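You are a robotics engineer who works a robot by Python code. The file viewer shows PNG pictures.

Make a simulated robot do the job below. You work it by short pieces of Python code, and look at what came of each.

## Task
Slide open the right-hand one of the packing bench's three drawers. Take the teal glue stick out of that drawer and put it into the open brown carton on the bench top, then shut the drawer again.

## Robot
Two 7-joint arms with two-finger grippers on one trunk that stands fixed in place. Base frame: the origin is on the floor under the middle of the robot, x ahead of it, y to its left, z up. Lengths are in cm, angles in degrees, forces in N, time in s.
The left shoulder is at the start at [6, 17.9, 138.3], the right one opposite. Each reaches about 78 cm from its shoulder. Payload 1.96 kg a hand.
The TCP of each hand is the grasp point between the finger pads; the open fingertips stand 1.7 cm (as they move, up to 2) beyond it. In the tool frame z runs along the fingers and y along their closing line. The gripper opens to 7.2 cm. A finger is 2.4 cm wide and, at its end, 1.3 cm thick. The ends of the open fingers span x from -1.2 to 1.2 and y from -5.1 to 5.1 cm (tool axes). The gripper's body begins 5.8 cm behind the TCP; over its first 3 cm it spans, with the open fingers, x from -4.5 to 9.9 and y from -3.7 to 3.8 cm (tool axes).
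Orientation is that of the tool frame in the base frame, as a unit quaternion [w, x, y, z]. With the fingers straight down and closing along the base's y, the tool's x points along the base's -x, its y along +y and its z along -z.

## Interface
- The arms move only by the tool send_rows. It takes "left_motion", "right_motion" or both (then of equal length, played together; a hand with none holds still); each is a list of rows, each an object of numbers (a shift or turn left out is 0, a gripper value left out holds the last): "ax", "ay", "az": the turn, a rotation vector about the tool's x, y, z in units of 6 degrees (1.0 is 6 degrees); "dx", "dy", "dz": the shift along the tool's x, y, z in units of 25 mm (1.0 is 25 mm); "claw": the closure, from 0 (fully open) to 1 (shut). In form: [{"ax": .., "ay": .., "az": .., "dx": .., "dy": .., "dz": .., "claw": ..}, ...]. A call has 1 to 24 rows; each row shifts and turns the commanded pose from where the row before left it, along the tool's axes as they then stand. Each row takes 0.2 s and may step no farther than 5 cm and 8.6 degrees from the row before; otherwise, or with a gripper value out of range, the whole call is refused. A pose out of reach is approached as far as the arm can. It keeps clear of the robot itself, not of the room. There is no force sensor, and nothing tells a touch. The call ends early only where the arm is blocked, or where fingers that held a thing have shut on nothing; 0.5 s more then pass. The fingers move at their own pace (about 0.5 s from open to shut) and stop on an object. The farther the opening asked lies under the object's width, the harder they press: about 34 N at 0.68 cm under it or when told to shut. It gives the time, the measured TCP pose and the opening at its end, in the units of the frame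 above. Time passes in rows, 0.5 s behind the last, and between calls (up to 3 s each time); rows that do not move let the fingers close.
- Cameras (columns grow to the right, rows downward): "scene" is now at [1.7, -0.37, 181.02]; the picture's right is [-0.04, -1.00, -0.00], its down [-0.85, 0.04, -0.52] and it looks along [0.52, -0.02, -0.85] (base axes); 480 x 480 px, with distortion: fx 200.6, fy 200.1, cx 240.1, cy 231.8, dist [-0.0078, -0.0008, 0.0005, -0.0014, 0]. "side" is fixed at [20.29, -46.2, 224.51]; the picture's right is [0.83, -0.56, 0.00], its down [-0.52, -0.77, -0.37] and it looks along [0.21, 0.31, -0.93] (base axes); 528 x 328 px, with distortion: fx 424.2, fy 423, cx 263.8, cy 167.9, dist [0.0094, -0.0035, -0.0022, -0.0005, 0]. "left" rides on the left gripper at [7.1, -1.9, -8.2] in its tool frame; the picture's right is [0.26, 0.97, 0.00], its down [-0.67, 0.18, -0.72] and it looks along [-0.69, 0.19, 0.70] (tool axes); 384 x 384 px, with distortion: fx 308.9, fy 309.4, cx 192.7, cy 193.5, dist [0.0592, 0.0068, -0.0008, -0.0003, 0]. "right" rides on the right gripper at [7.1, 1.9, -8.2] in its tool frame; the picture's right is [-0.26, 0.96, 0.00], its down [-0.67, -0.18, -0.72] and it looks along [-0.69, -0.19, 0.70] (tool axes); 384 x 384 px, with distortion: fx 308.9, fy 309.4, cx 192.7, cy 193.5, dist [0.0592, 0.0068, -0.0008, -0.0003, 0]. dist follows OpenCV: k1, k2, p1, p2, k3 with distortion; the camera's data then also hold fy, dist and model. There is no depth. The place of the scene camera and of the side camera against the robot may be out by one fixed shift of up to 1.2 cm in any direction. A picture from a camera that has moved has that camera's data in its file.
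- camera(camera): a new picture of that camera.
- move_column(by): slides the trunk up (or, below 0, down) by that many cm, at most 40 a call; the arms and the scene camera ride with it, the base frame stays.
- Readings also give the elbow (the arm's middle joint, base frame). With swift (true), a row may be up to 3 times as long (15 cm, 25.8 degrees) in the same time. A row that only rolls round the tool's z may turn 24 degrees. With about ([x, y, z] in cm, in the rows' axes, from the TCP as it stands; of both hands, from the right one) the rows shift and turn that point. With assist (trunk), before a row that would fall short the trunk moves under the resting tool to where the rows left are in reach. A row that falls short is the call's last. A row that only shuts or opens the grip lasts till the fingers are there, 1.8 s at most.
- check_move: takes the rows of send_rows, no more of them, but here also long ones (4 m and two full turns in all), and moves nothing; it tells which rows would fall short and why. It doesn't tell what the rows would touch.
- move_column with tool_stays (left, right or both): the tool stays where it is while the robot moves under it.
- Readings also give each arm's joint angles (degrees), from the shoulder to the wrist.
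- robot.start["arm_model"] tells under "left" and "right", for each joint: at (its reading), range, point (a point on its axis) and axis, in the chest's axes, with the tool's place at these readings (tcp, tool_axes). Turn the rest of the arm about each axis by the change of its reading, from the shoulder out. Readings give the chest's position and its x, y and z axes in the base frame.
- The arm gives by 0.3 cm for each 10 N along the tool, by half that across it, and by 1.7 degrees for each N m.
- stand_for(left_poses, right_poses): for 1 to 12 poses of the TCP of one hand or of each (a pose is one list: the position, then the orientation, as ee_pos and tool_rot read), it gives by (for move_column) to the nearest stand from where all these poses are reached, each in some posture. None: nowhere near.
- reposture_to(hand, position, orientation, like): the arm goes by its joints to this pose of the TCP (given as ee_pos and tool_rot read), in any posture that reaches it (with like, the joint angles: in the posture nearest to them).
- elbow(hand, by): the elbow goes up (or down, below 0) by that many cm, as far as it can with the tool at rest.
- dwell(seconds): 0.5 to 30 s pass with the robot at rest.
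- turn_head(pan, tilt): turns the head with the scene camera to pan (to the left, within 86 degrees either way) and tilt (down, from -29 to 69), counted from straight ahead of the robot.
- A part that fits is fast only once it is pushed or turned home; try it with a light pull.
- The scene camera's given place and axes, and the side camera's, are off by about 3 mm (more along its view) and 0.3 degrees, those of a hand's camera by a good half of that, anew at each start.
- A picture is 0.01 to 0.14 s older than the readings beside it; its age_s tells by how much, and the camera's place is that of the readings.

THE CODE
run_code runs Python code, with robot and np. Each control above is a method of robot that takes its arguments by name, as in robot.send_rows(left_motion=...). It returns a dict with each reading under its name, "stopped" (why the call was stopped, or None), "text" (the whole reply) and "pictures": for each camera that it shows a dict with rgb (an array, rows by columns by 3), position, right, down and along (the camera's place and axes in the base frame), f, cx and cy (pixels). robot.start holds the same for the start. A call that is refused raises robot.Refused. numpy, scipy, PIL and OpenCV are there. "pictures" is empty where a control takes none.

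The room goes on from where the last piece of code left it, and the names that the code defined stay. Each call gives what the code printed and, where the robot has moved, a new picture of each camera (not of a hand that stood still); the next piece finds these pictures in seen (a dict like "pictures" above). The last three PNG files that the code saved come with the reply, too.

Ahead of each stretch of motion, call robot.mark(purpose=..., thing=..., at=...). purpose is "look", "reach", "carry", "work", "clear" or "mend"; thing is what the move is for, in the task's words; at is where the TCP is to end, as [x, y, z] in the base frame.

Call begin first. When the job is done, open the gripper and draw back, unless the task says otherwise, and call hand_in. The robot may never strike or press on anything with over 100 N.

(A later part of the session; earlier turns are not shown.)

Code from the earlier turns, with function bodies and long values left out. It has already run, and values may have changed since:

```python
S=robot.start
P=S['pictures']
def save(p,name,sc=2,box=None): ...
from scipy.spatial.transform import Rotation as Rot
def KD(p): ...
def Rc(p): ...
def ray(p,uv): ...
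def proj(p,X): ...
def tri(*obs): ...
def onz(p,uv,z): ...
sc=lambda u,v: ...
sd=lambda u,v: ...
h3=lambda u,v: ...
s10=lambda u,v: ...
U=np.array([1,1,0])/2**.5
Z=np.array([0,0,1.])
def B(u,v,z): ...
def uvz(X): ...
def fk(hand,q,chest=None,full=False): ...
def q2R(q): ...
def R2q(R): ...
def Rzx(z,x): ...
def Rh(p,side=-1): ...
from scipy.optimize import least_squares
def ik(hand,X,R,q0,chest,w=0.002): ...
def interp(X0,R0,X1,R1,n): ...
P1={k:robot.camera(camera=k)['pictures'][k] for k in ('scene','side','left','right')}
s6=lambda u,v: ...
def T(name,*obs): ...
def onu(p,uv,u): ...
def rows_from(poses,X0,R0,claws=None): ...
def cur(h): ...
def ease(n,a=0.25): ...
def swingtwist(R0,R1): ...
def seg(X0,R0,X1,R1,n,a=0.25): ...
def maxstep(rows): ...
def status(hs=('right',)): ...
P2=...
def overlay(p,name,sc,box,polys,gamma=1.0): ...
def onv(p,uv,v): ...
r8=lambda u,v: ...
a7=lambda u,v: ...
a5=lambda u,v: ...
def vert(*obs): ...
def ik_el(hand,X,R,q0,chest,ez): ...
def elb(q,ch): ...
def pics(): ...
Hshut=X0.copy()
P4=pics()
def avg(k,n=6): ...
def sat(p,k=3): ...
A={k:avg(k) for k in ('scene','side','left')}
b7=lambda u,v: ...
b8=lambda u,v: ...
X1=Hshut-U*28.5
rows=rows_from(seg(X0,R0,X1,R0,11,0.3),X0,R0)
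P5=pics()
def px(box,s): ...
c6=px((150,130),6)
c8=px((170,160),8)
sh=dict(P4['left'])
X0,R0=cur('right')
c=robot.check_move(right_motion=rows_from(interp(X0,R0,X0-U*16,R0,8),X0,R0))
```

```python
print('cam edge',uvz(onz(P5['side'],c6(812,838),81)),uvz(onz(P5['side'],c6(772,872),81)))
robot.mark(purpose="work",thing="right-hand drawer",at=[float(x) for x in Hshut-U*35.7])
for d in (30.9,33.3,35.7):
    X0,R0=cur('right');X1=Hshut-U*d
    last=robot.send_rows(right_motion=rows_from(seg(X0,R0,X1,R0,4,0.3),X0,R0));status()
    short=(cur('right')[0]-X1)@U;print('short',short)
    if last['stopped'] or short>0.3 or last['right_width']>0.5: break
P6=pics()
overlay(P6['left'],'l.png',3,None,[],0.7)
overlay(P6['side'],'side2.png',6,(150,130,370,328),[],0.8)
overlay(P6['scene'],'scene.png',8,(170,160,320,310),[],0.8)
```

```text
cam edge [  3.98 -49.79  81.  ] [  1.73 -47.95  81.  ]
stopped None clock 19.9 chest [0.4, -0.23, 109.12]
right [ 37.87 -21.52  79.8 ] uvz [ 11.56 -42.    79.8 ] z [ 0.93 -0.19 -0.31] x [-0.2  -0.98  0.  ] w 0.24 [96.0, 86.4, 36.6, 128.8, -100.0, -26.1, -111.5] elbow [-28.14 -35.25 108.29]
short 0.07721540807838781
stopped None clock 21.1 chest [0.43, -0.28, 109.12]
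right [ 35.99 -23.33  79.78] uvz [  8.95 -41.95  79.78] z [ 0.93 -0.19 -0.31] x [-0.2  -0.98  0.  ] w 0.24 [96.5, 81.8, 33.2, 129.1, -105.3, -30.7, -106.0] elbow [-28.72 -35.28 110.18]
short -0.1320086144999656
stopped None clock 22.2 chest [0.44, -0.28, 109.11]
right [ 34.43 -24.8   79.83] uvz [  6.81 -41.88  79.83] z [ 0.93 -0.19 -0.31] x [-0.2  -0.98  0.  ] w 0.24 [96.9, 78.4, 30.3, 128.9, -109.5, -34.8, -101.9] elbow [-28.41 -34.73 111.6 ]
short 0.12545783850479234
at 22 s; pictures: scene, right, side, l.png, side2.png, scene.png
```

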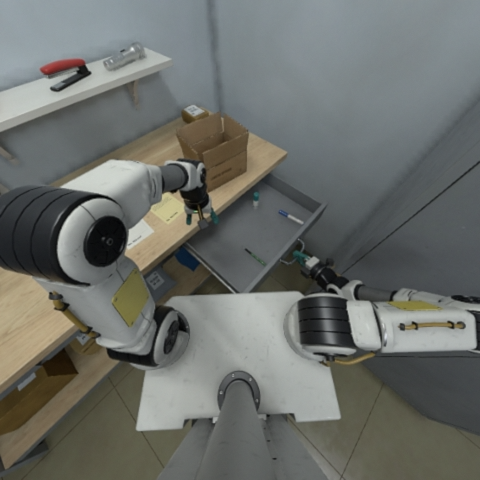

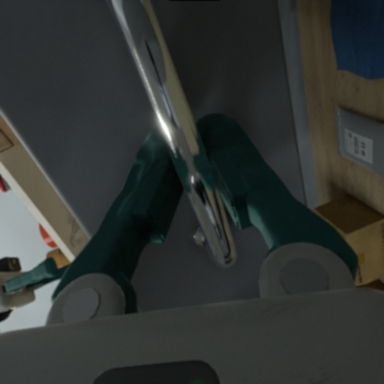

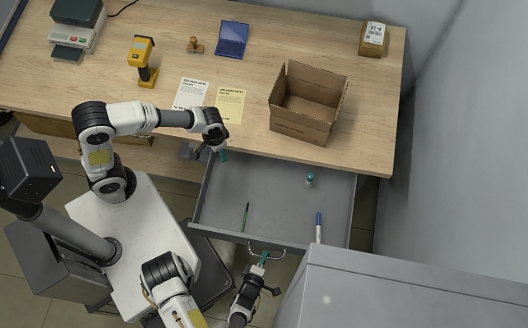

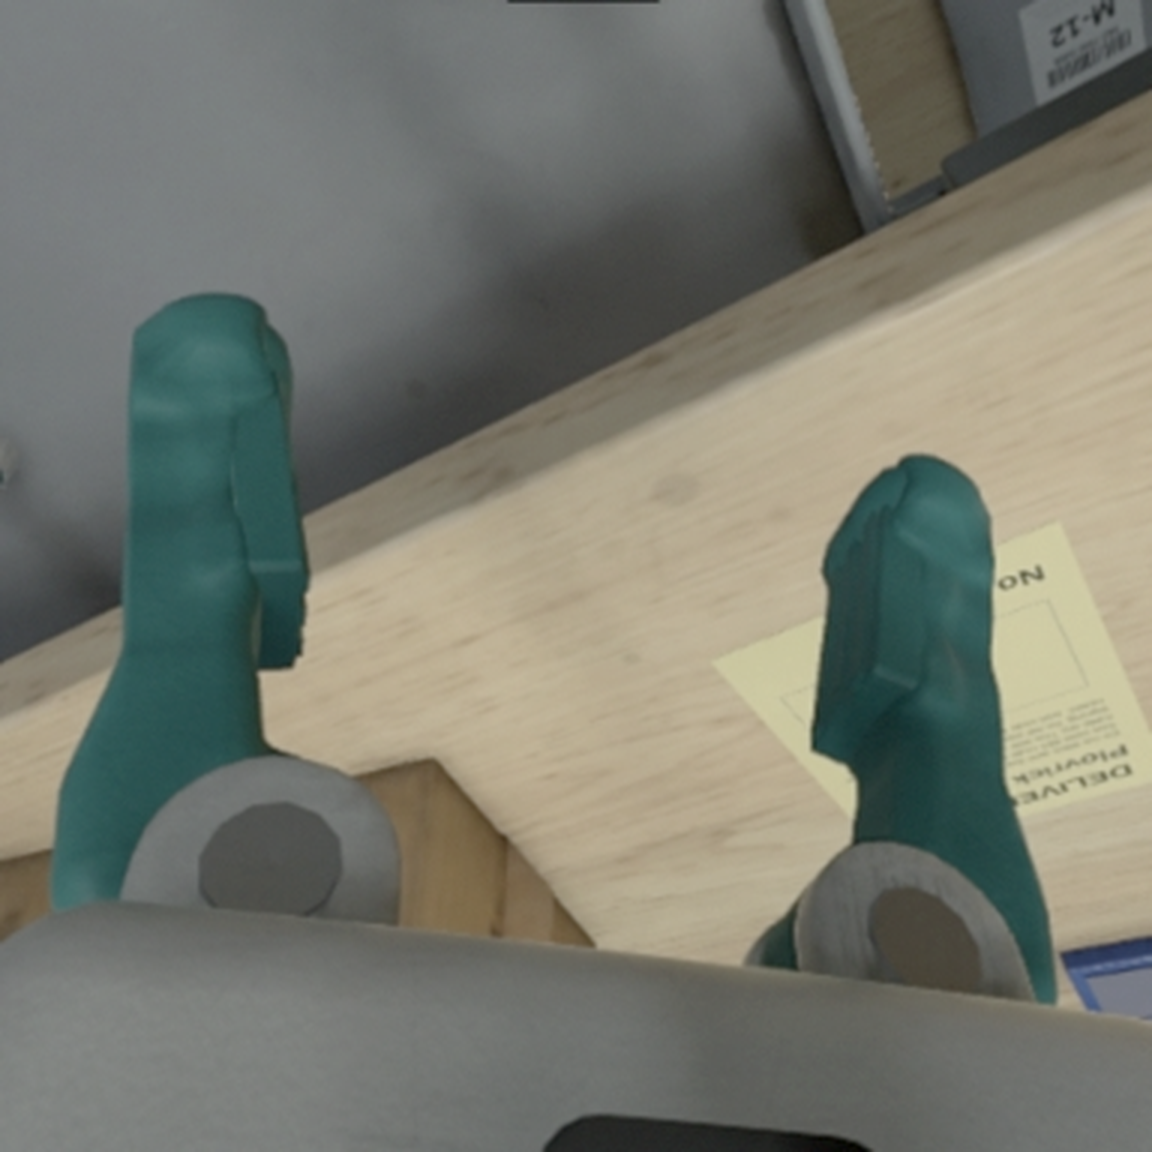

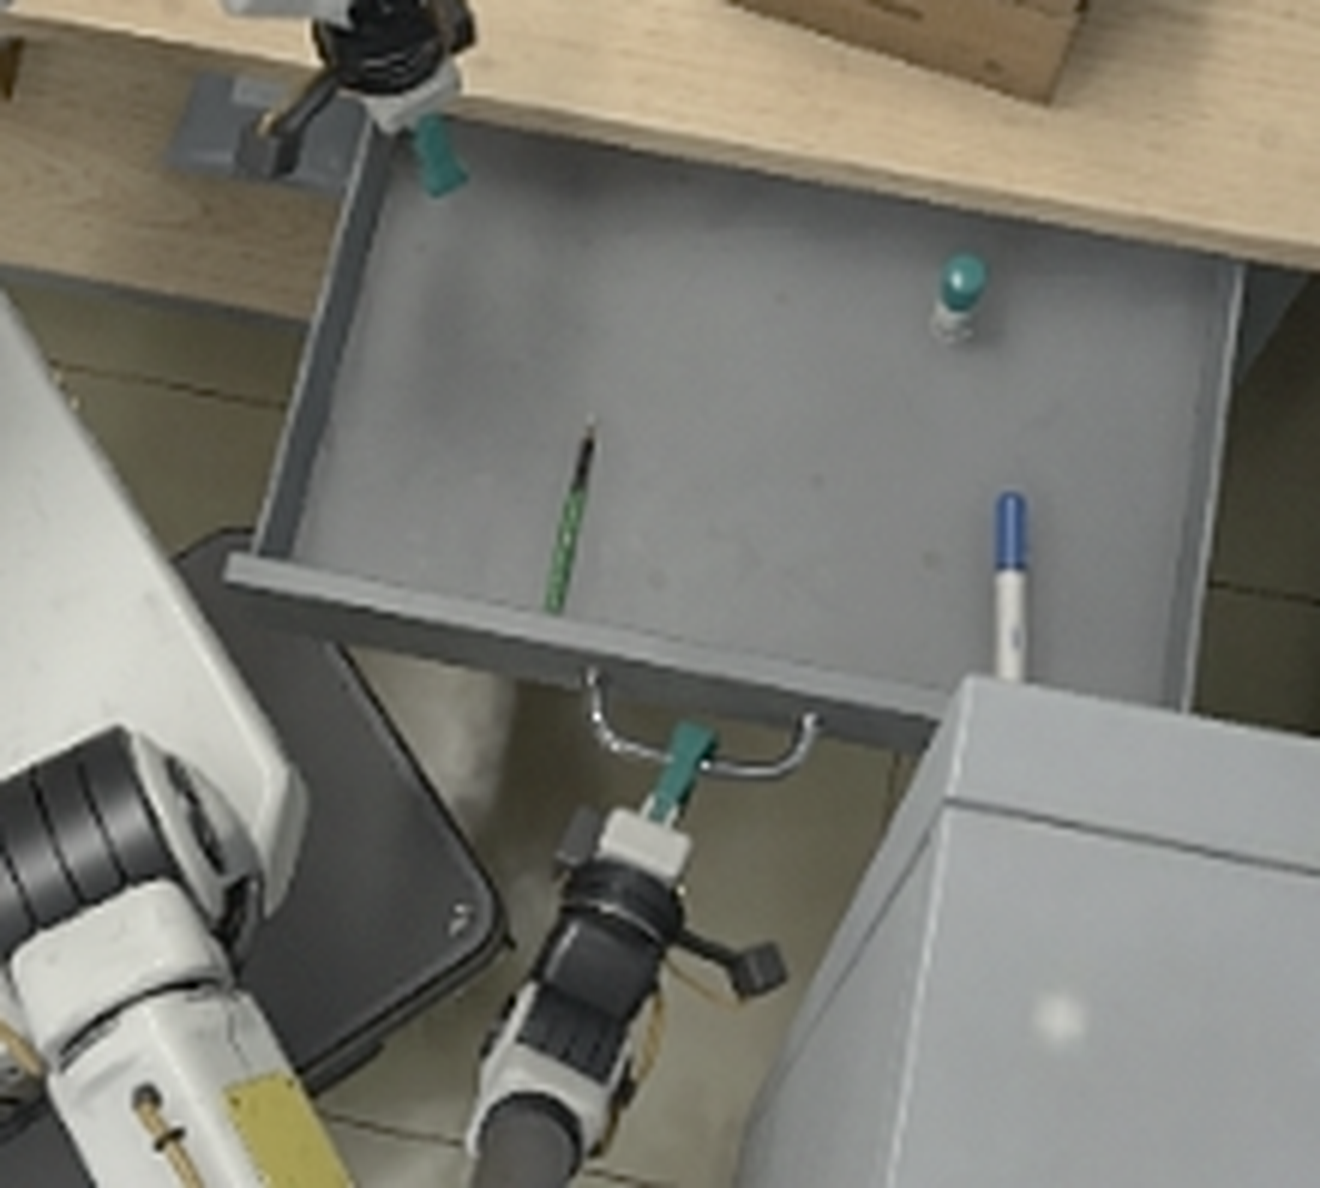

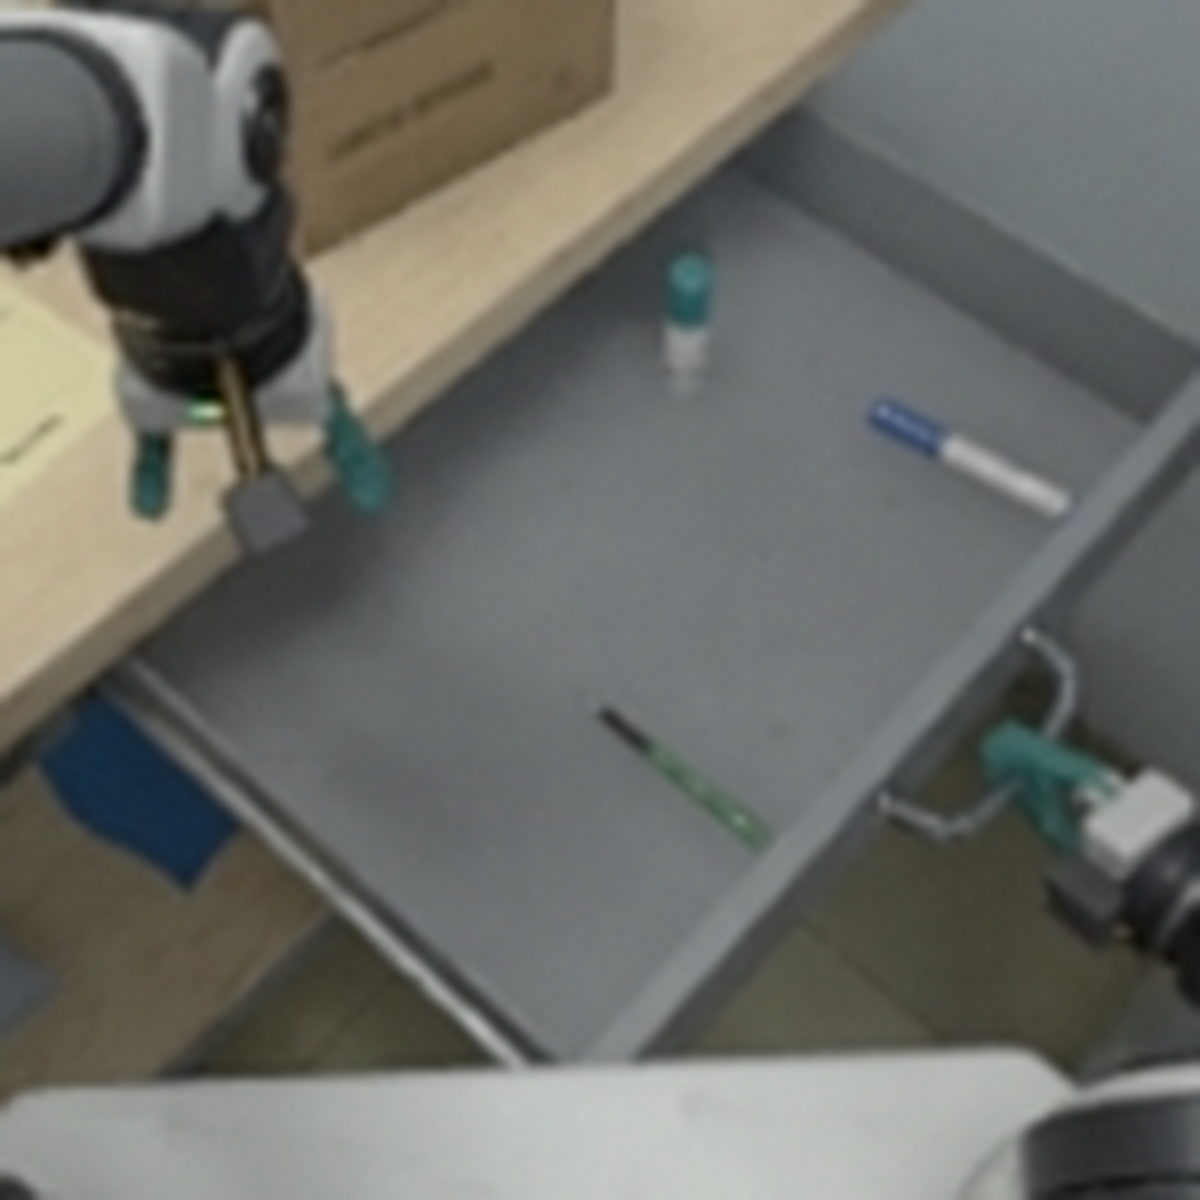

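```python
def shifted(p,du):
    q=dict(p);q['position']=np.array(p['position'])+U*du;return q
OBS={
'y1':[('left',P['left'],h3(843,119)),('left',P1['left'],h3(1053,521)),('scene',P['scene'],sc(743,626)),('scene',P1['scene'],s6(176,804))],
'y2':[('left',P['left'],h3(656,238)),('left',P1['left'],h3(709,659)),('scene',P['scene'],sc(801,570)),('side',P['side'],sd(724,372))],
'cFLb':[('left',P['left'],h3(485,328)),('left',P1['left'],h3(434,755)),('scene',P['scene'],s10(362,594)),('side',P['side'],px((220,120),8)(398,77))],
'cFRb':[('scene',P1['scene'],s6(640,490)),('scene',P['scene'],s10(652,408)),('side',P['side'],px((220,120),8)(842,222))],
'corner':[('right',P['right'],h3(643,624)),('scene',P1['scene'],s6(886,378)),('scene',P['scene'],s10(982,234)),('side',P['side'],px((240,120),8)(1220,440))],
'FLf':[('scene',P1['scene'],s6(384,381)),('side',P['side'],sd(810,311)),('left',P['left'],h3(440,560))],
'FLl':[('scene',P1['scene'],s6(350,381)),('side',P['side'],sd(806,300)),('left',P['left'],h3(482,566))],
'FRf':[('scene',P1['scene'],s6(655,254)),('side',P['side'],sd(996,373)),('left',P['left'],h3(53,666))],
'BLl':[('scene',P1['scene'],s6(221,264)),('side',P['side'],sd(854,187)),('left',P['left'],h3(598,755))],
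'BLb':[('scene',P1['scene'],s6(226,238)),('side',P['side'],sd(866,178)),('left',P['left'],h3(590,778))],
'BRb':[('scene',P1['scene'],s6(487,135)),('side',P['side'],sd(1042,231))],
'BRr':[('scene',P1['scene'],s6(508,139)),('side',P['side'],sd(1047,243))],
'pengrip':[('left',P5['left'],h3(175,5)),('left',shifted(P4['left'],-7.68),h3(346,229)),('side',P5['side'],c6(602,380)),('scene',P5['scene'],c8(548,668))],
'footL':[('right',P2['right'],h3(610,338)),('side',shifted(P5['side'],28.46),c6(626,556)),('scene',shifted(P5['scene'],28.46),c8(765,706))],
'top':[('side',P6['side'],c6(965,273)),('scene',P6['scene'],c8(691,270))],
'ring':[('side',shifted(P5['side'],-7.11),c6(967,212)),('scene',shifted(P5['scene'],-7.11),px((225,180),20)(395,355)),('left',shifted(P5['left'],-7.11),px((0,150),12)(440,490))],
}
names=list(OBS);cams=['scene','side','left','right']
def corr(p,c):
    q=dict(p);Rr=Rot.from_rotvec(np.radians(c[3:6])).as_matrix()@Rc(p)
    q['right'],q['down'],q['along']=Rr;q['position']=np.array(p['position'])+Rc(p).T@c[:3];return q
def unpack(x):
    C={k:x[6*i:6*i+6].copy() for i,k in enumerate(cams)}
    for k in('scene','side'): C[k][:3]+=Rc(P[k])@x[24:27]
    return C
def res(x):
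    C=unpack(x);r=[]
    for i,n in enumerate(names):
        X=x[27+3*i:30+3*i]
        for k,p,uv in OBS[n]: r+=list((proj(corr(p,C[k]),X)[0]-uv)/(0.4 if k in('scene','side') else 0.8))
        if n in('y1','y2','cFLb','cFRb','corner'): r.append((X[2]-90)/0.1)
    r+=list(x[:27]/np.r_[[.3,.3,.6,.3,.3,.3]*2,[.18]*12,[.7]*3]);return np.array(r)
x0=np.r_[np.zeros(27),np.concatenate([tri(*[(p,uv) for _,p,uv in OBS[n]])[0] for n in names])]
r=least_squares(res,x0,loss='soft_l1');CC=unpack(r.x);print(CC,np.sqrt(np.mean(r.fun**2)))
PT={n:r.x[27+3*i:30+3*i] for i,n in enumerate(names)}
for n in names: print(n,PT[n],uvz(PT[n]))
# hand outline check
Xr,Rr=cur('right')
def W(X,R,pts): return X+np.array(pts,float)@R.T
def circ(r,z,n=24): return [(r*np.cos(a),r*np.sin(a),z) for a in np.linspace(0,2*np.pi,n)]
Xl,Rl=np.array(S['left_ee_pos']),q2R(S['left_tool_rot'])
mod=[circ(3.3,-9),circ(3.3,-12),circ(3.3,-15),[(0,0,2),(0,0,-18.8)],[(-2.1,-3.8,-5.8),(2.1,-3.8,-5.8),(2.1,3.8,-5.8),(-2.1,3.8,-5.8),(-2.1,-3.8,-5.8)]]
overlay(corr(P['side'],CC['side']),'a.png',10,(150,25,240,125),[W(Xl,Rl,m) for m in mod+[[(7.1,-1.9,-8.2)],[(0,-4,-18.8),(0,4,-18.8)]]],0.6)
overlay(corr(P['scene'],CC['scene']),'b.png',12,(155,150,235,235),[W(Xl,Rl,m) for m in mod+[[(7.1,-1.9,-8.2)],[(0,-4,-18.8),(0,4,-18.8)]]],0.6)
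overlay(corr(P6['side'],CC['side']),'c.png',12,(215,243,300,328),[W(Xr,Rr,m) for m in mod+[[(7.1,1.9,-8.2)]]],0.6)
```

```text
{'scene': array([-0.07, -0.17, -1.35, -0.13, -0.12,  0.17]), 'side': array([-0.32, -0.36, -1.07,  0.08,  0.04, -0.04]), 'left': array([-0.01, -0.03,  0.04, -0.08,  0.01, -0.04]), 'right': array([ 0.02,  0.01, -0.  ,  0.01, -0.01, -0.  ])} 0.5207046760953303
y1 [44.9  24.81 89.99] [ 49.29 -14.2   89.99]
y2 [52.8  17.99 89.97] [ 50.06 -24.61  89.97]
cFLb [60.27 10.3  90.03] [ 49.9  -35.34  90.03]
cFRb [72.43 -6.3  90.02] [ 46.76 -55.67  90.02]
corner [ 85.25 -27.36  90.  ] [ 40.94 -79.63  90.  ]
FLf [ 59.42   9.51 110.05] [ 48.74 -35.29 110.05]
FLl [ 60.09  11.35 109.36] [ 50.51 -34.46 109.36]
FRf [ 71.41  -6.7  109.65] [ 45.76 -55.24 109.65]
BLl [ 72.47  20.19 109.21] [ 65.52 -36.97 109.21]
BLb [ 73.91  20.02 109.89] [ 66.42 -38.1  109.89]
BRb [ 85.67   3.92 109.75] [ 63.35 -57.81 109.75]
BRr [ 85.23   2.48 109.68] [ 62.02 -58.52 109.68]
pengrip [43.32 -1.5  75.83] [ 29.58 -31.69  75.83]
footL [58.27  7.57 79.9 ] [ 46.55 -35.85  79.9 ]
top [ 63.63 -10.56  84.73] [ 37.53 -52.46  84.73]
ring [ 63.61 -10.39  76.65] [ 37.63 -52.32  76.65]
at 22 s; pictures: a.png, b.png, c.png
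```

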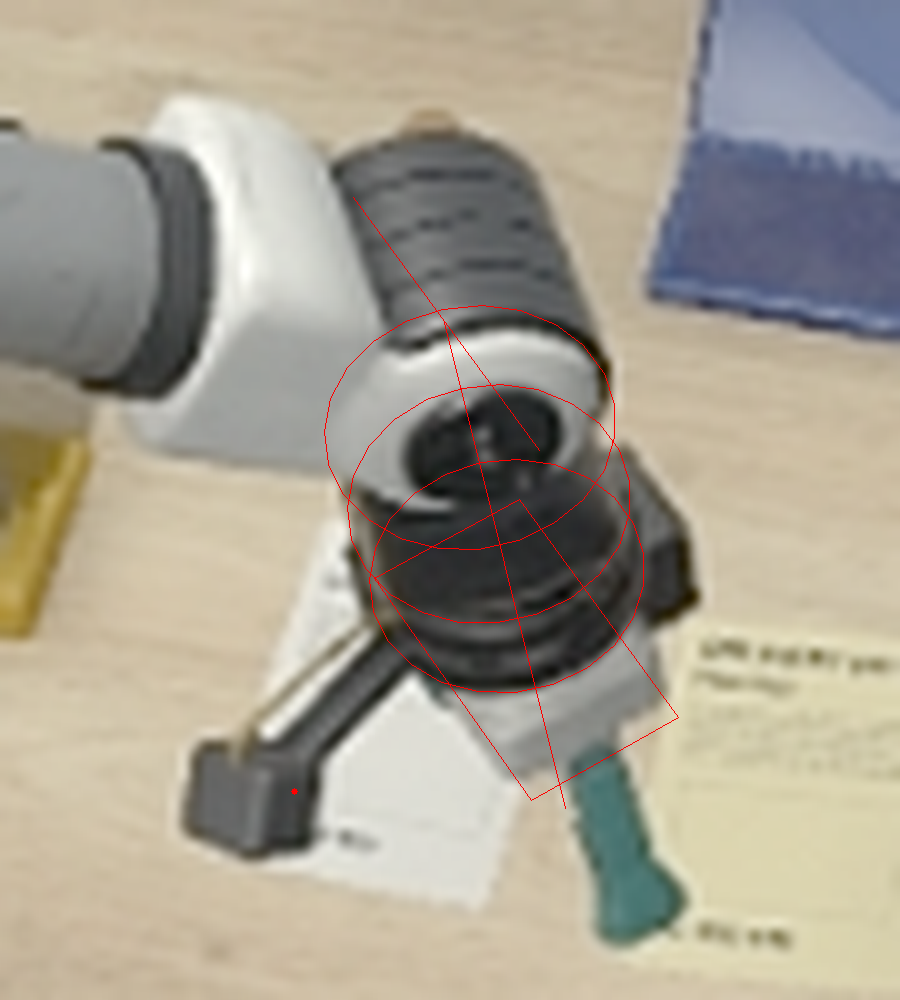

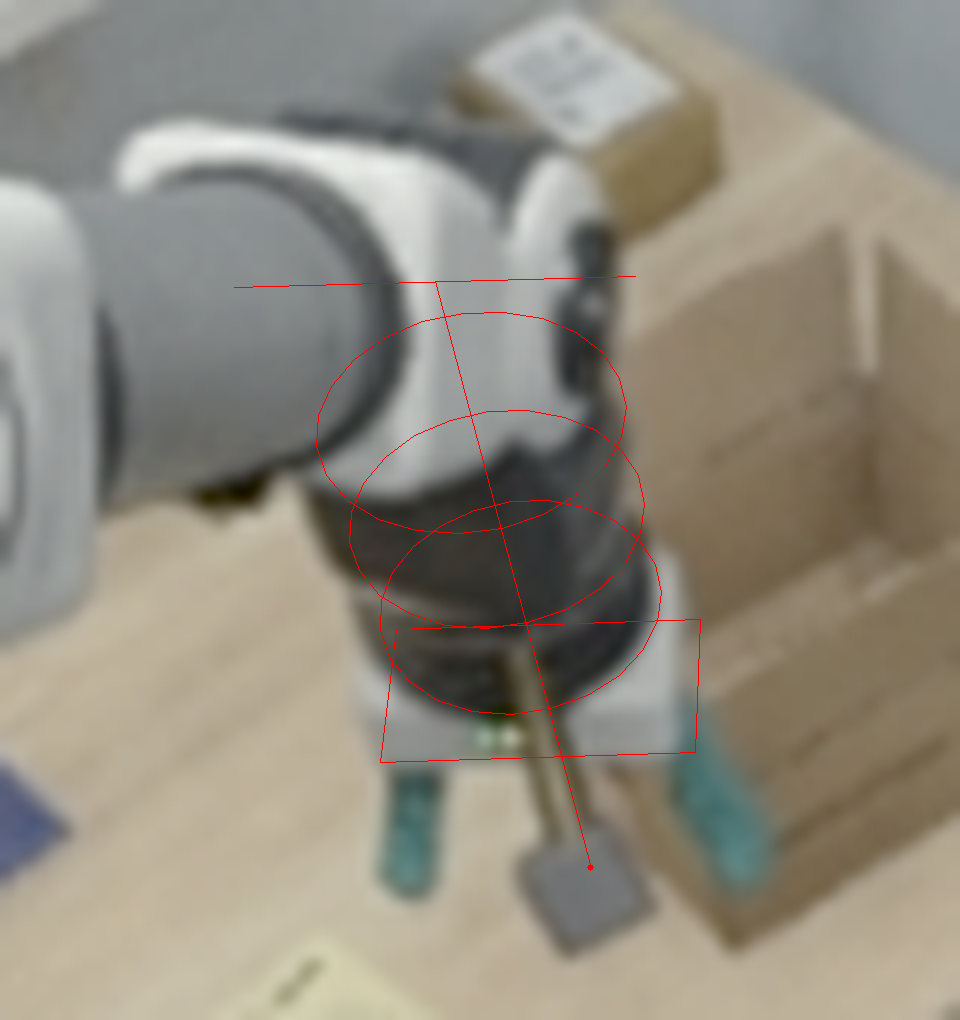

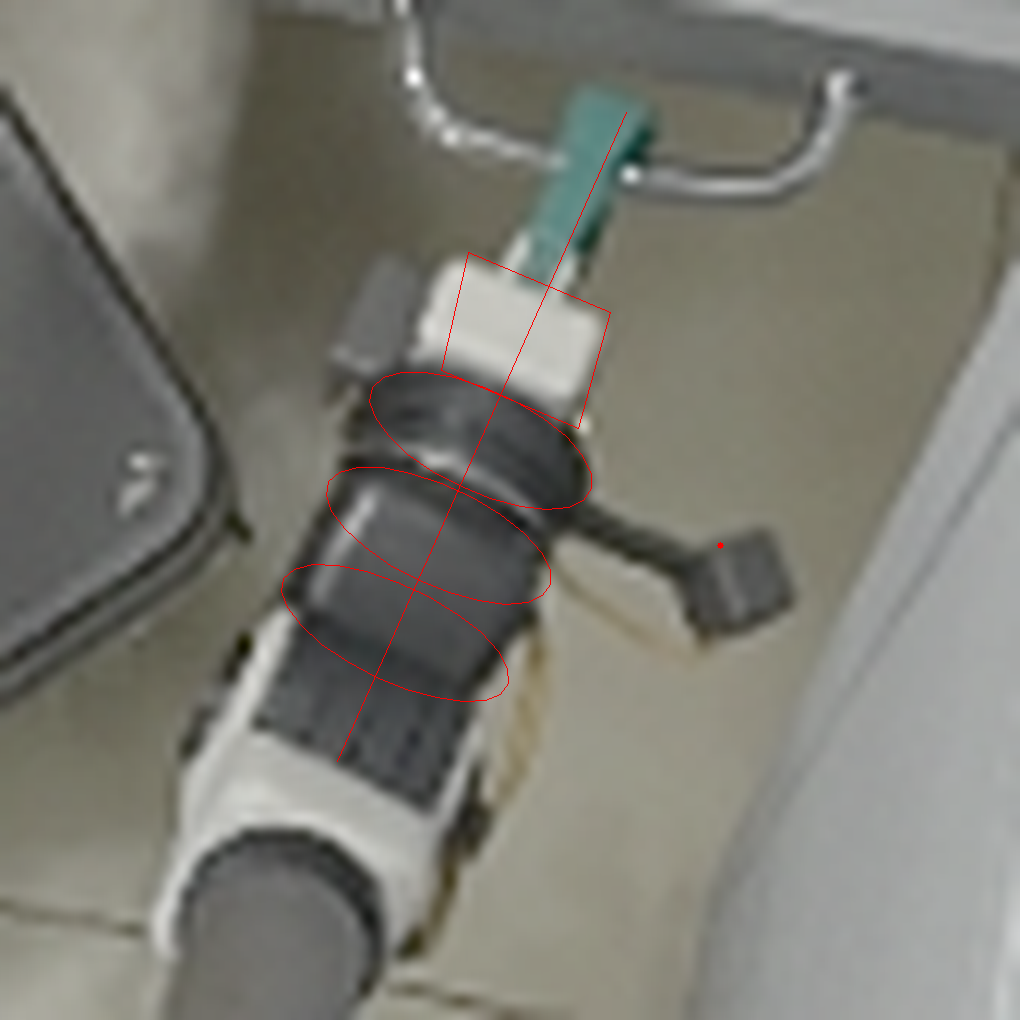

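```python
def boxpts(x,y,z,n=4):
    return [(a,b,c,0.0) for a in np.linspace(*x,n) for b in np.linspace(*y,n) for c in np.linspace(*z,n)]
def handmodel(w):
    m=boxpts((-2.1,2.1),(-3.8,3.8),(-8.8,-5.8))+boxpts((-4.5,-2.1),(-2.4,2.4),(-9.3,-5.8))
    for z in np.arange(-18,-8.7,0.75): m+=[(3.35*np.cos(a),3.35*np.sin(a),z,0) for a in np.linspace(0,6.28,20)]
    m+=[(8,-2.15,-9.1,2.0)]+[(3+4*t,-.8-1.1*t,-10.6,.7) for t in np.linspace(0,1,5)]
    for s in(-1,1):
        for t in np.linspace(0,1,8):
            for x in(-.55,.55): m.append((x,s*(2.6+(w/2+.75-2.6)*t),-5+6.3*t,1.1-.4*t))
    return np.array(m)
def armpts(q,ch):
    _,_,p,a=fk('left',q,ch,True);m=[]
    for t in np.linspace(-4.3,4.3,5):
        e1=np.cross(a[5],a[4]);e1/=np.linalg.norm(e1)
        m+=[(*(p[5]+a[5]*t+3*(e1*np.cos(b)+a[4]*np.sin(b))),0) for b in np.linspace(0,6.28,14)]
    m+=[(*(p[5]+a[4]*s),r_) for s,r_ in[(4,4.6),(8,3.3),(11,3),(14,3),(18,5),(22,5.5),(26,5.5)]]+[(*p[3],6.3)]
    return np.array(m)
FLb,FRb=PT['cFLb'],PT['cFRb'];ex=(FRb-FLb)/np.linalg.norm(FRb-FLb);ey=np.cross(Z,ex);BLb=FLb+ey*15.6;BRb=FRb+ey*15.6
print('flap offsets',[(n,round((PT[n]-FLb)@ex,1),round((PT[n]-FLb)@ey,1)) for n in('FLf','FRf','FLl','BLl','BLb','BRb','BRr')])
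from scipy.spatial import cKDTree
cp=[]
for a,b,at,bt in[(FLb,FRb,PT['FLf'],PT['FRf']),(FLb,BLb,PT['FLl'],PT['BLl']),(BLb,BRb,PT['BLb'],PT['BRb']),(FRb,BRb,FRb+ex*.6+Z*19.7,PT['BRr'])]:
    for s in np.linspace(0,1,70):
        lo=a+(b-a)*s;mid=lo+Z*12;top=at+(bt-at)*s
        cp+=[lo+(mid-lo)*t for t in np.linspace(0,1,30)]+[mid+(top-mid)*t for t in np.linspace(0,1,25)]
CT=cKDTree(cp)
def clear(X,R,w,q=None,ch=None):
    m=handmodel(w);pw=np.c_[W(X,R,m[:,:3]),m[:,3]]
    if q is not None: pw=np.r_[pw,armpts(q,ch)]
    dc=(CT.query(pw[:,:3])[0]-pw[:,3]-0.15).min()
    u=pw[:,:3]@U;z=pw[:,2]
    db=(np.hypot(np.maximum(40.9-u,0),np.maximum(np.maximum(z-90,86.3-z),0))-pw[:,3]).min()
    return round(float(dc),2),round(float(db),2)
def Rl_(tilt,head,roll=0):
    t,h=np.radians([tilt,head]);hd=np.array([np.cos(h),np.sin(h),0])
    return Rzx(hd*np.sin(t)-Z*np.cos(t),hd)@Rot.from_euler('z',roll,degrees=True).as_matrix()
ch=np.array(last['chest position']);SH=ch+np.array([5.82,17.89,0])
G=np.array([63.6,-10.45,83.0])
for tilt in(25,30,35,40):
    for head in(-10,5,20):
        R=Rl_(tilt,head);print('pick',tilt,head,'reach',round(np.linalg.norm(G-R[:,2]*18.8-SH),1),clear(G,R,5.0))
for tilt in(25,30,35,40):
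  for zt in(98.2,100):
    best=(-9,)
    for head in(-15,-8,0):
      for az in(-9.5,-8.5,-7.5):
        R=Rl_(tilt,head,-15);wz=zt-R[2,2]*18.8;rr=np.sqrt(57.9**2-(wz-SH[2])**2)
        Wp=np.array([SH[0]+rr*np.cos(np.radians(az)),SH[1]+rr*np.sin(np.radians(az)),wz]);X=Wp+R[:,2]*18.8
        q,e=ik('left',X,R,[-8,65,0,30,0,40,-160],ch)
        c=clear(X,R,4.5,q,ch)[0]
        if c>best[0] and e<.1: best=(c,head,az,X,q.round(0))
    print('place',tilt,zt,best)
```

```text
flap offsets [('FLf', np.float64(0.1), np.float64(-1.2)), ('FRf', np.float64(20.3), np.float64(-1.1)), ('FLl', np.float64(-1.0), np.float64(0.5)), ('BLl', np.float64(-0.8), np.float64(15.7)), ('BLb', np.float64(0.2), np.float64(16.7)), ('BRb', np.float64(20.1), np.float64(16.7)), ('BRr', np.float64(21.1), np.float64(15.5))]
pick 25 -10 reach 57.0 (3.52, 0.52)
pick 25 5 reach 57.9 (3.4, 1.15)
pick 25 20 reach 59.3 (3.56, 1.79)
pick 30 -10 reach 55.7 (4.23, 0.71)
pick 30 5 reach 56.9 (4.28, 1.31)
pick 30 20 reach 58.5 (4.54, 1.97)
pick 35 -10 reach 54.6 (4.95, 0.88)
pick 35 5 reach 55.9 (5.17, 1.47)
pick 35 20 reach 57.9 (5.55, 2.14)
pick 40 -10 reach 53.6 (5.68, 1.03)
pick 40 5 reach 55.1 (6.08, 1.64)
pick 40 20 reach 57.3 (6.56, 2.25)
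place 25 98.2 (-9,)
place 25 100 (-9,)
place 30 98.2 (0.52, -15, -7.5, array([72.5 ,  7.65, 98.2 ]), array([  -3.,   68.,   15.,   33.,  -11.,   51., -170.]))
place 30 100 (1.36, -8, -7.5, array([ 72.53,   8.8 , 100.  ]), array([  -7.,   65.,    1.,   33.,   -1.,   52., -165.]))
place 35 98.2 (-0.27, -15, -7.5, array([73.91,  7.28, 98.2 ]), array([  -3.,   69.,   16.,   33.,  -12.,   45., -170.]))
place 35 100 (1.35, -15, -7.5, array([ 73.74,   7.31, 100.  ]), array([  -3.,   67.,   16.,   33.,  -12.,   47., -170.]))
place 40 98.2 (-1.14, -15, -7.5, array([75.23,  6.94, 98.2 ]), array([  -2.,   70.,   17.,   33.,  -13.,   39., -170.]))
place 40 100 (0.44, -15, -7.5, array([ 75.1 ,   6.96, 100.  ]), array([  -2.,   68.,   17.,   33.,  -13.,   41., -170.]))
at 22 s; pictures: none, as the robot has not moved
```

```python
def bez(ps,t):
    ps=[np.array(p,float) for p in ps]
    while len(ps)>1: ps=[a+(b-a)*t for a,b in zip(ps,ps[1:])]
    return ps[0]
X0,R0=cur('left');RG=Rl_(34,8);Xp=G-RG[:,2]*7
f=swingtwist(R0,RG)
path=[(bez([X0,B(27,-38,98),Xp],t),f(t)) for t in ease(24,0.15)]
rows=rows_from(path,X0,R0,[None]*12+[0.1,0.2,0.3]+[None]*9);print(maxstep(rows))
q=np.array(last['left_joint angles'])
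for i,(X,R) in enumerate(path):
    q,e=ik('left',X,R,q,ch,0.01)
    if i%2: print(i,uvz(X),q.round(0),round(e,2),clear(X,R,7.2 if i<15 else 5,q,ch))
RP=Rl_(33,-10,-18);XP=np.array([73.2,8.2,99.5])
Xup=B(35,-50,119);Xov=np.array([69,8,120])
chk=path[1::2]+[(G,RG),(G+Z*8-U*1,RG),(B(35,-51,105),Rl_(38,4)),(Xup,Rl_(48,0,-8)),(Xov,Rl_(50,-10,-18)),(XP+Z*10-np.array([1,0,0]),Rl_(42,-10,-18)),(XP,RP)]
c=robot.check_move(left_motion=rows_from(chk,X0,R0));print(c['text'])
for X,R in chk[12:]:
    q,e=ik('left',X,R,q,ch,0.01);print(X,q.round(0),round(e,2),clear(X,R,3,q,ch))
```

```text
(np.float64(1.6764151659565516), np.float64(8.287191584544786))
1 [ 34.   -22.12 100.5 ] [-12.   8.   3. 119.  -1.  52.  10.] 0.0 (15.04, 9.06)
3 [ 32.95 -24.87  99.97] [-14.  11.   6. 116.  -4.  49.   2.] 0.0 (14.35, 8.89)
5 [ 32.   -27.97  99.25] [-16.  15.   9. 113.  -9.  46.  -7.] 0.0 (14.43, 8.77)
7 [ 31.32 -30.97  98.41] [-18.  19.  11. 109. -14.  44. -16.] 0.0 (13.71, 8.58)
9 [ 30.9  -33.88  97.45] [-20.  24.  12. 105. -20.  42. -25.] 0.0 (13.65, 8.44)
11 [ 30.76 -36.69  96.38] [-21.  29.  13. 100. -27.  41. -35.] 0.0 (13.72, 8.32)
13 [ 30.88 -39.41  95.2 ] [-23.  34.  14.  95. -33.  41. -45.] 0.0 (13.87, 8.21)
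15 [ 31.27 -42.03  93.9 ] [-24.  40.  14.  89. -40.  40. -57.] 0.0 (11.98, 8.15)
17 [ 31.93 -44.56  92.48] [-25.  46.  15.  83. -46.  40. -68.] 0.0 (10.45, 7.16)
19 [ 32.86 -47.    90.95] [-26.  52.  15.  76. -52.  40. -81.] 0.0 (9.34, 5.33)
21 [ 33.89 -49.04  89.53] [-26.  58.  15.  70. -56.  40. -94.] 0.0 (8.74, 3.67)
23 [ 34.46 -50.01  88.8 ] [ -26.   61.   15.   66.  -58.   40. -100.] 0.0 (8.5, 2.84)
every row is in reach
[ 63.6  -10.45  83.  ] [ -25.   77.   16.   46.  -57.   41. -107.] 0.03 (5.05, 1.8)
[ 62.89 -11.16  91.  ] [ -24.   65.   19.   53.  -55.   46. -110.] 0.01 (5.82, 1.33)
[ 60.81 -11.31 105.  ] [ -22.   46.   23.   63.  -52.   51. -116.] 0.01 (8.83, 13.55)
[ 60.1  -10.61 119.  ] [ -22.   34.   23.   61.  -50.   54. -117.] 0.0 (11.65, 27.1)
[ 69   8 120] [  12.   37.   38.   59.  -33.   41. -148.] 0.02 (9.93, 27.53)
[ 72.2   8.2 109.5] [   8.   52.   34.   50.  -35.   43. -150.] 0.01 (2.65, 17.02)
[73.2  8.2 99.5] [   3.   68.   33.   36.  -35.   49. -154.] 0.03 (1.23, 7.05)
at 22 s; pictures: scene, side
```

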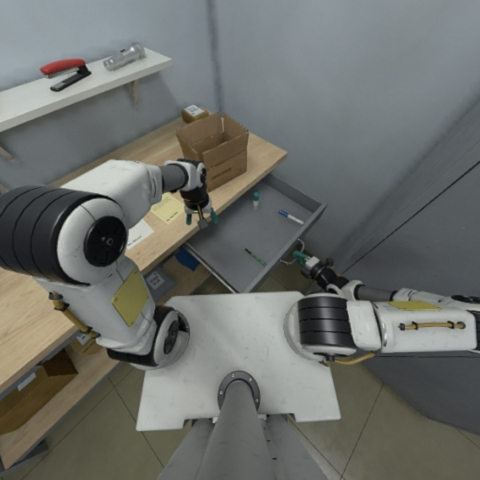

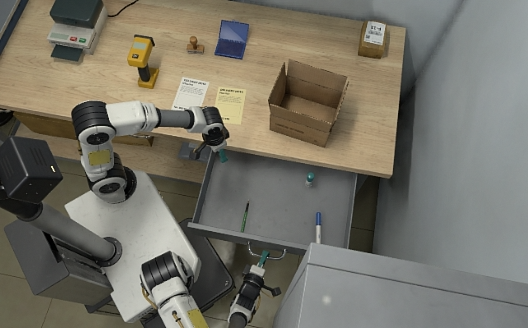

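```python
robot.mark(purpose="reach",thing="teal glue stick",at=[float(x) for x in G])
rows=rows_from(path,X0,R0,[None]*12+[0.1,0.2,0.33]+[None]*9)
last=robot.send_rows(left_motion=rows);status(('left','right'))
P7=pics()
def cyl(c,r,z): return [(c[0]+r*np.cos(a),c[1]+r*np.sin(a),z) for a in np.linspace(0,6.284,30)]
overlay(corr(P7['left'],CC['left']),'l.png',3,None,[cyl(G,1.2,84.7),cyl(G,1.2,75.5),[B(40.9,v,90) for v in np.linspace(-60,-40,10)]],0.8)
```

```text
stopped None clock 28.1 chest [0.36, -0.3, 109.19]
left [ 59.59 -10.97  88.87] uvz [ 34.38 -49.89  88.87] z [ 0.45 -0.34 -0.83] x [ 0.66 -0.5   0.56] w 4.8 [-26.4, 59.3, 14.4, 68.1, -58.7, 39.4, -98.4] elbow [ 24.01 -15.41 120.08]
right [ 34.39 -24.85  79.82] uvz [  6.75 -41.89  79.82] z [ 0.93 -0.19 -0.31] x [-0.2  -0.98  0.  ] w 0.24 [97.1, 78.4, 30.3, 129.1, -109.2, -34.6, -102.3] elbow [-28.75 -34.69 111.83]
at 28 s; pictures: scene, left, side, l.png
```

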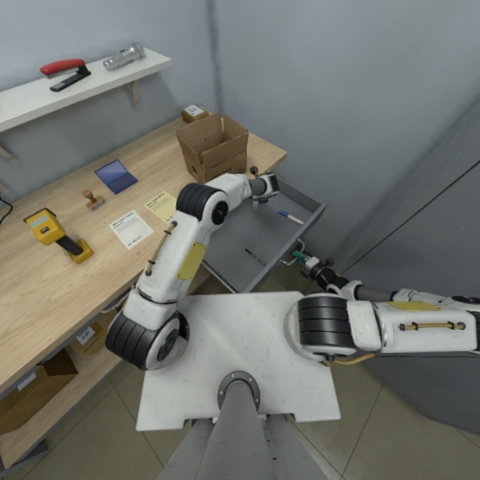

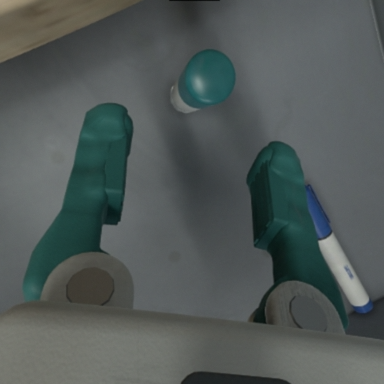

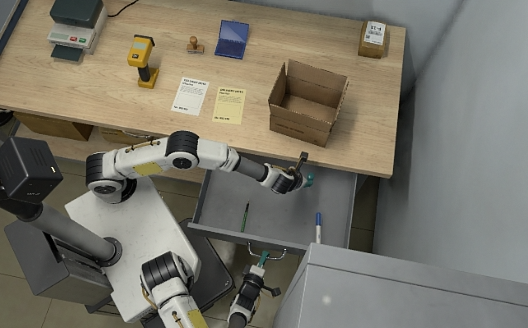

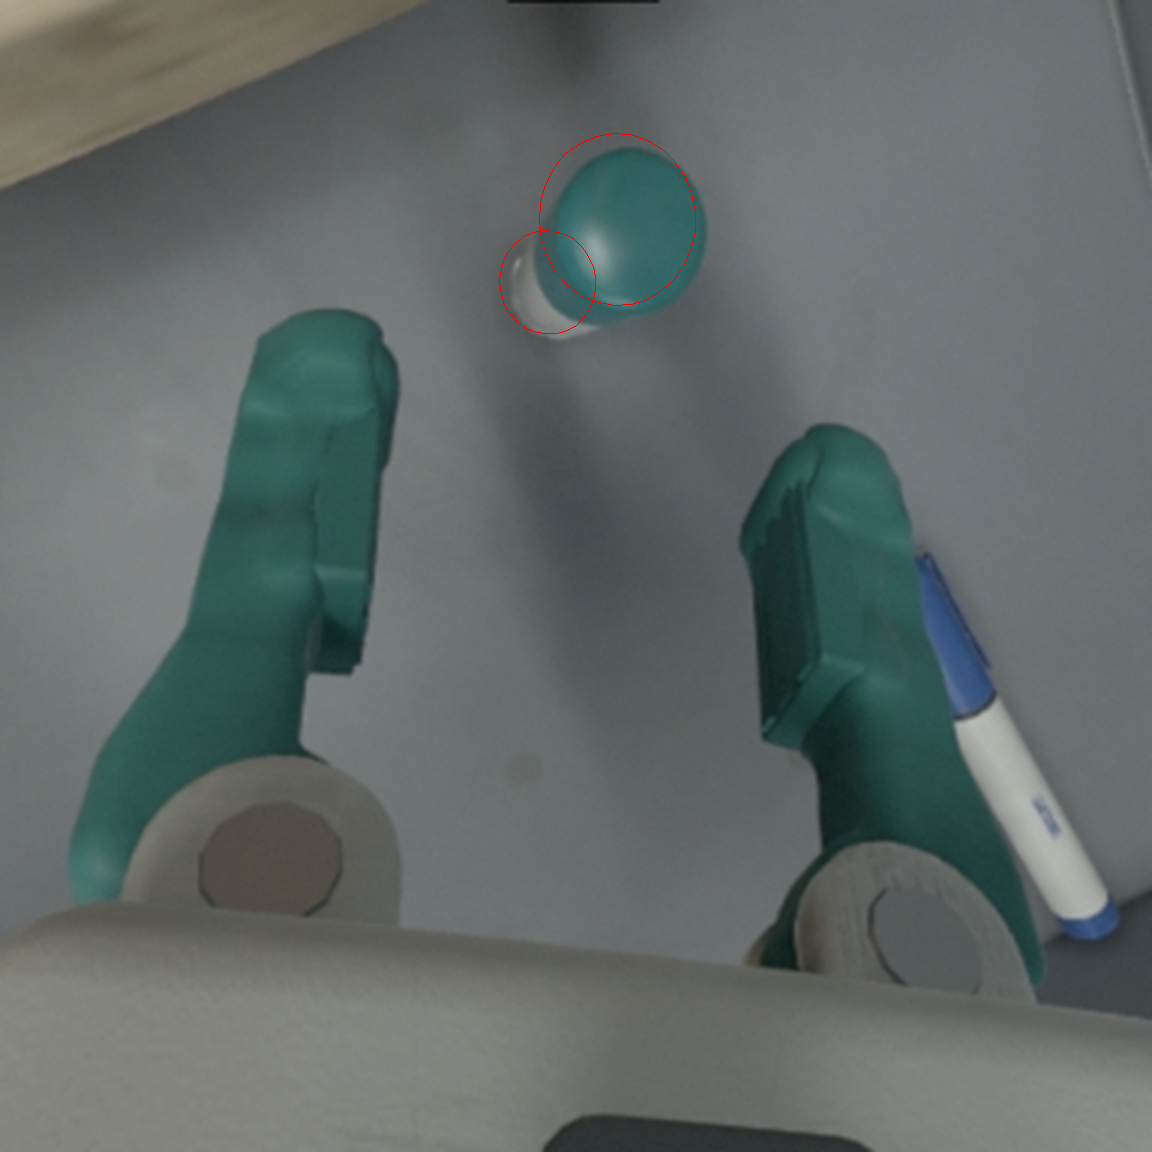

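```python
pl=corr(P7['left'],CC['left'])
C0=onz(pl,h3(631,233),84.4);print(C0,uvz(C0),'edge',uvz(onz(pl,h3(220,90),86.3)))
hd=RG[:,2]*[1,1,0];hd/=np.linalg.norm(hd)
G=np.array([C0[0],C0[1],83.2])-hd*0.35
X0,R0=cur('left')
path=seg(X0,R0,G,RG,7,0.35);print([clear(X,R,4.8) for X,R in path])
robot.mark(purpose="reach",thing="teal glue stick",at=[float(x) for x in G])
last=robot.send_rows(left_motion=rows_from(path,X0,R0)+[dict(claw=0.9)]);status(('left','right'));print(G)
P8=pics()
overlay(corr(P8['left'],CC['left']),'l.png',3,None,[cyl(C0,1.15,84.4),cyl(C0,1.1,75.5)],0.8)
```

```text
[ 63.58 -10.74  84.4 ] [ 37.36 -52.55  84.4 ] edge [ 40.72 -48.02  86.3 ]
[(8.42, 2.78), (8.0, 2.42), (7.4, 1.93), (6.79, 1.89), (6.19, 1.9), (5.77, 1.93), (5.55, 1.97)]
stopped None clock 30.7 chest [0.38, -0.3, 109.19]
left [ 63.15 -10.69  83.27] uvz [ 37.09 -52.21  83.27] z [ 0.44 -0.33 -0.83] x [ 0.66 -0.5   0.55] w 2.44 [-25.8, 75.2, 15.5, 48.4, -57.0, 40.6, -106.1] elbow [ 24.7  -17.47 112.9 ]
right [ 34.38 -24.85  79.82] uvz [  6.74 -41.88  79.82] z [ 0.93 -0.19 -0.31] x [-0.2  -0.98  0.  ] w 0.24 [97.2, 78.4, 30.3, 129.2, -109.2, -34.6, -102.3] elbow [-28.75 -34.69 111.83]
[ 63.23 -10.79  83.2 ]
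at 31 s; pictures: scene, left, side, l.png
```

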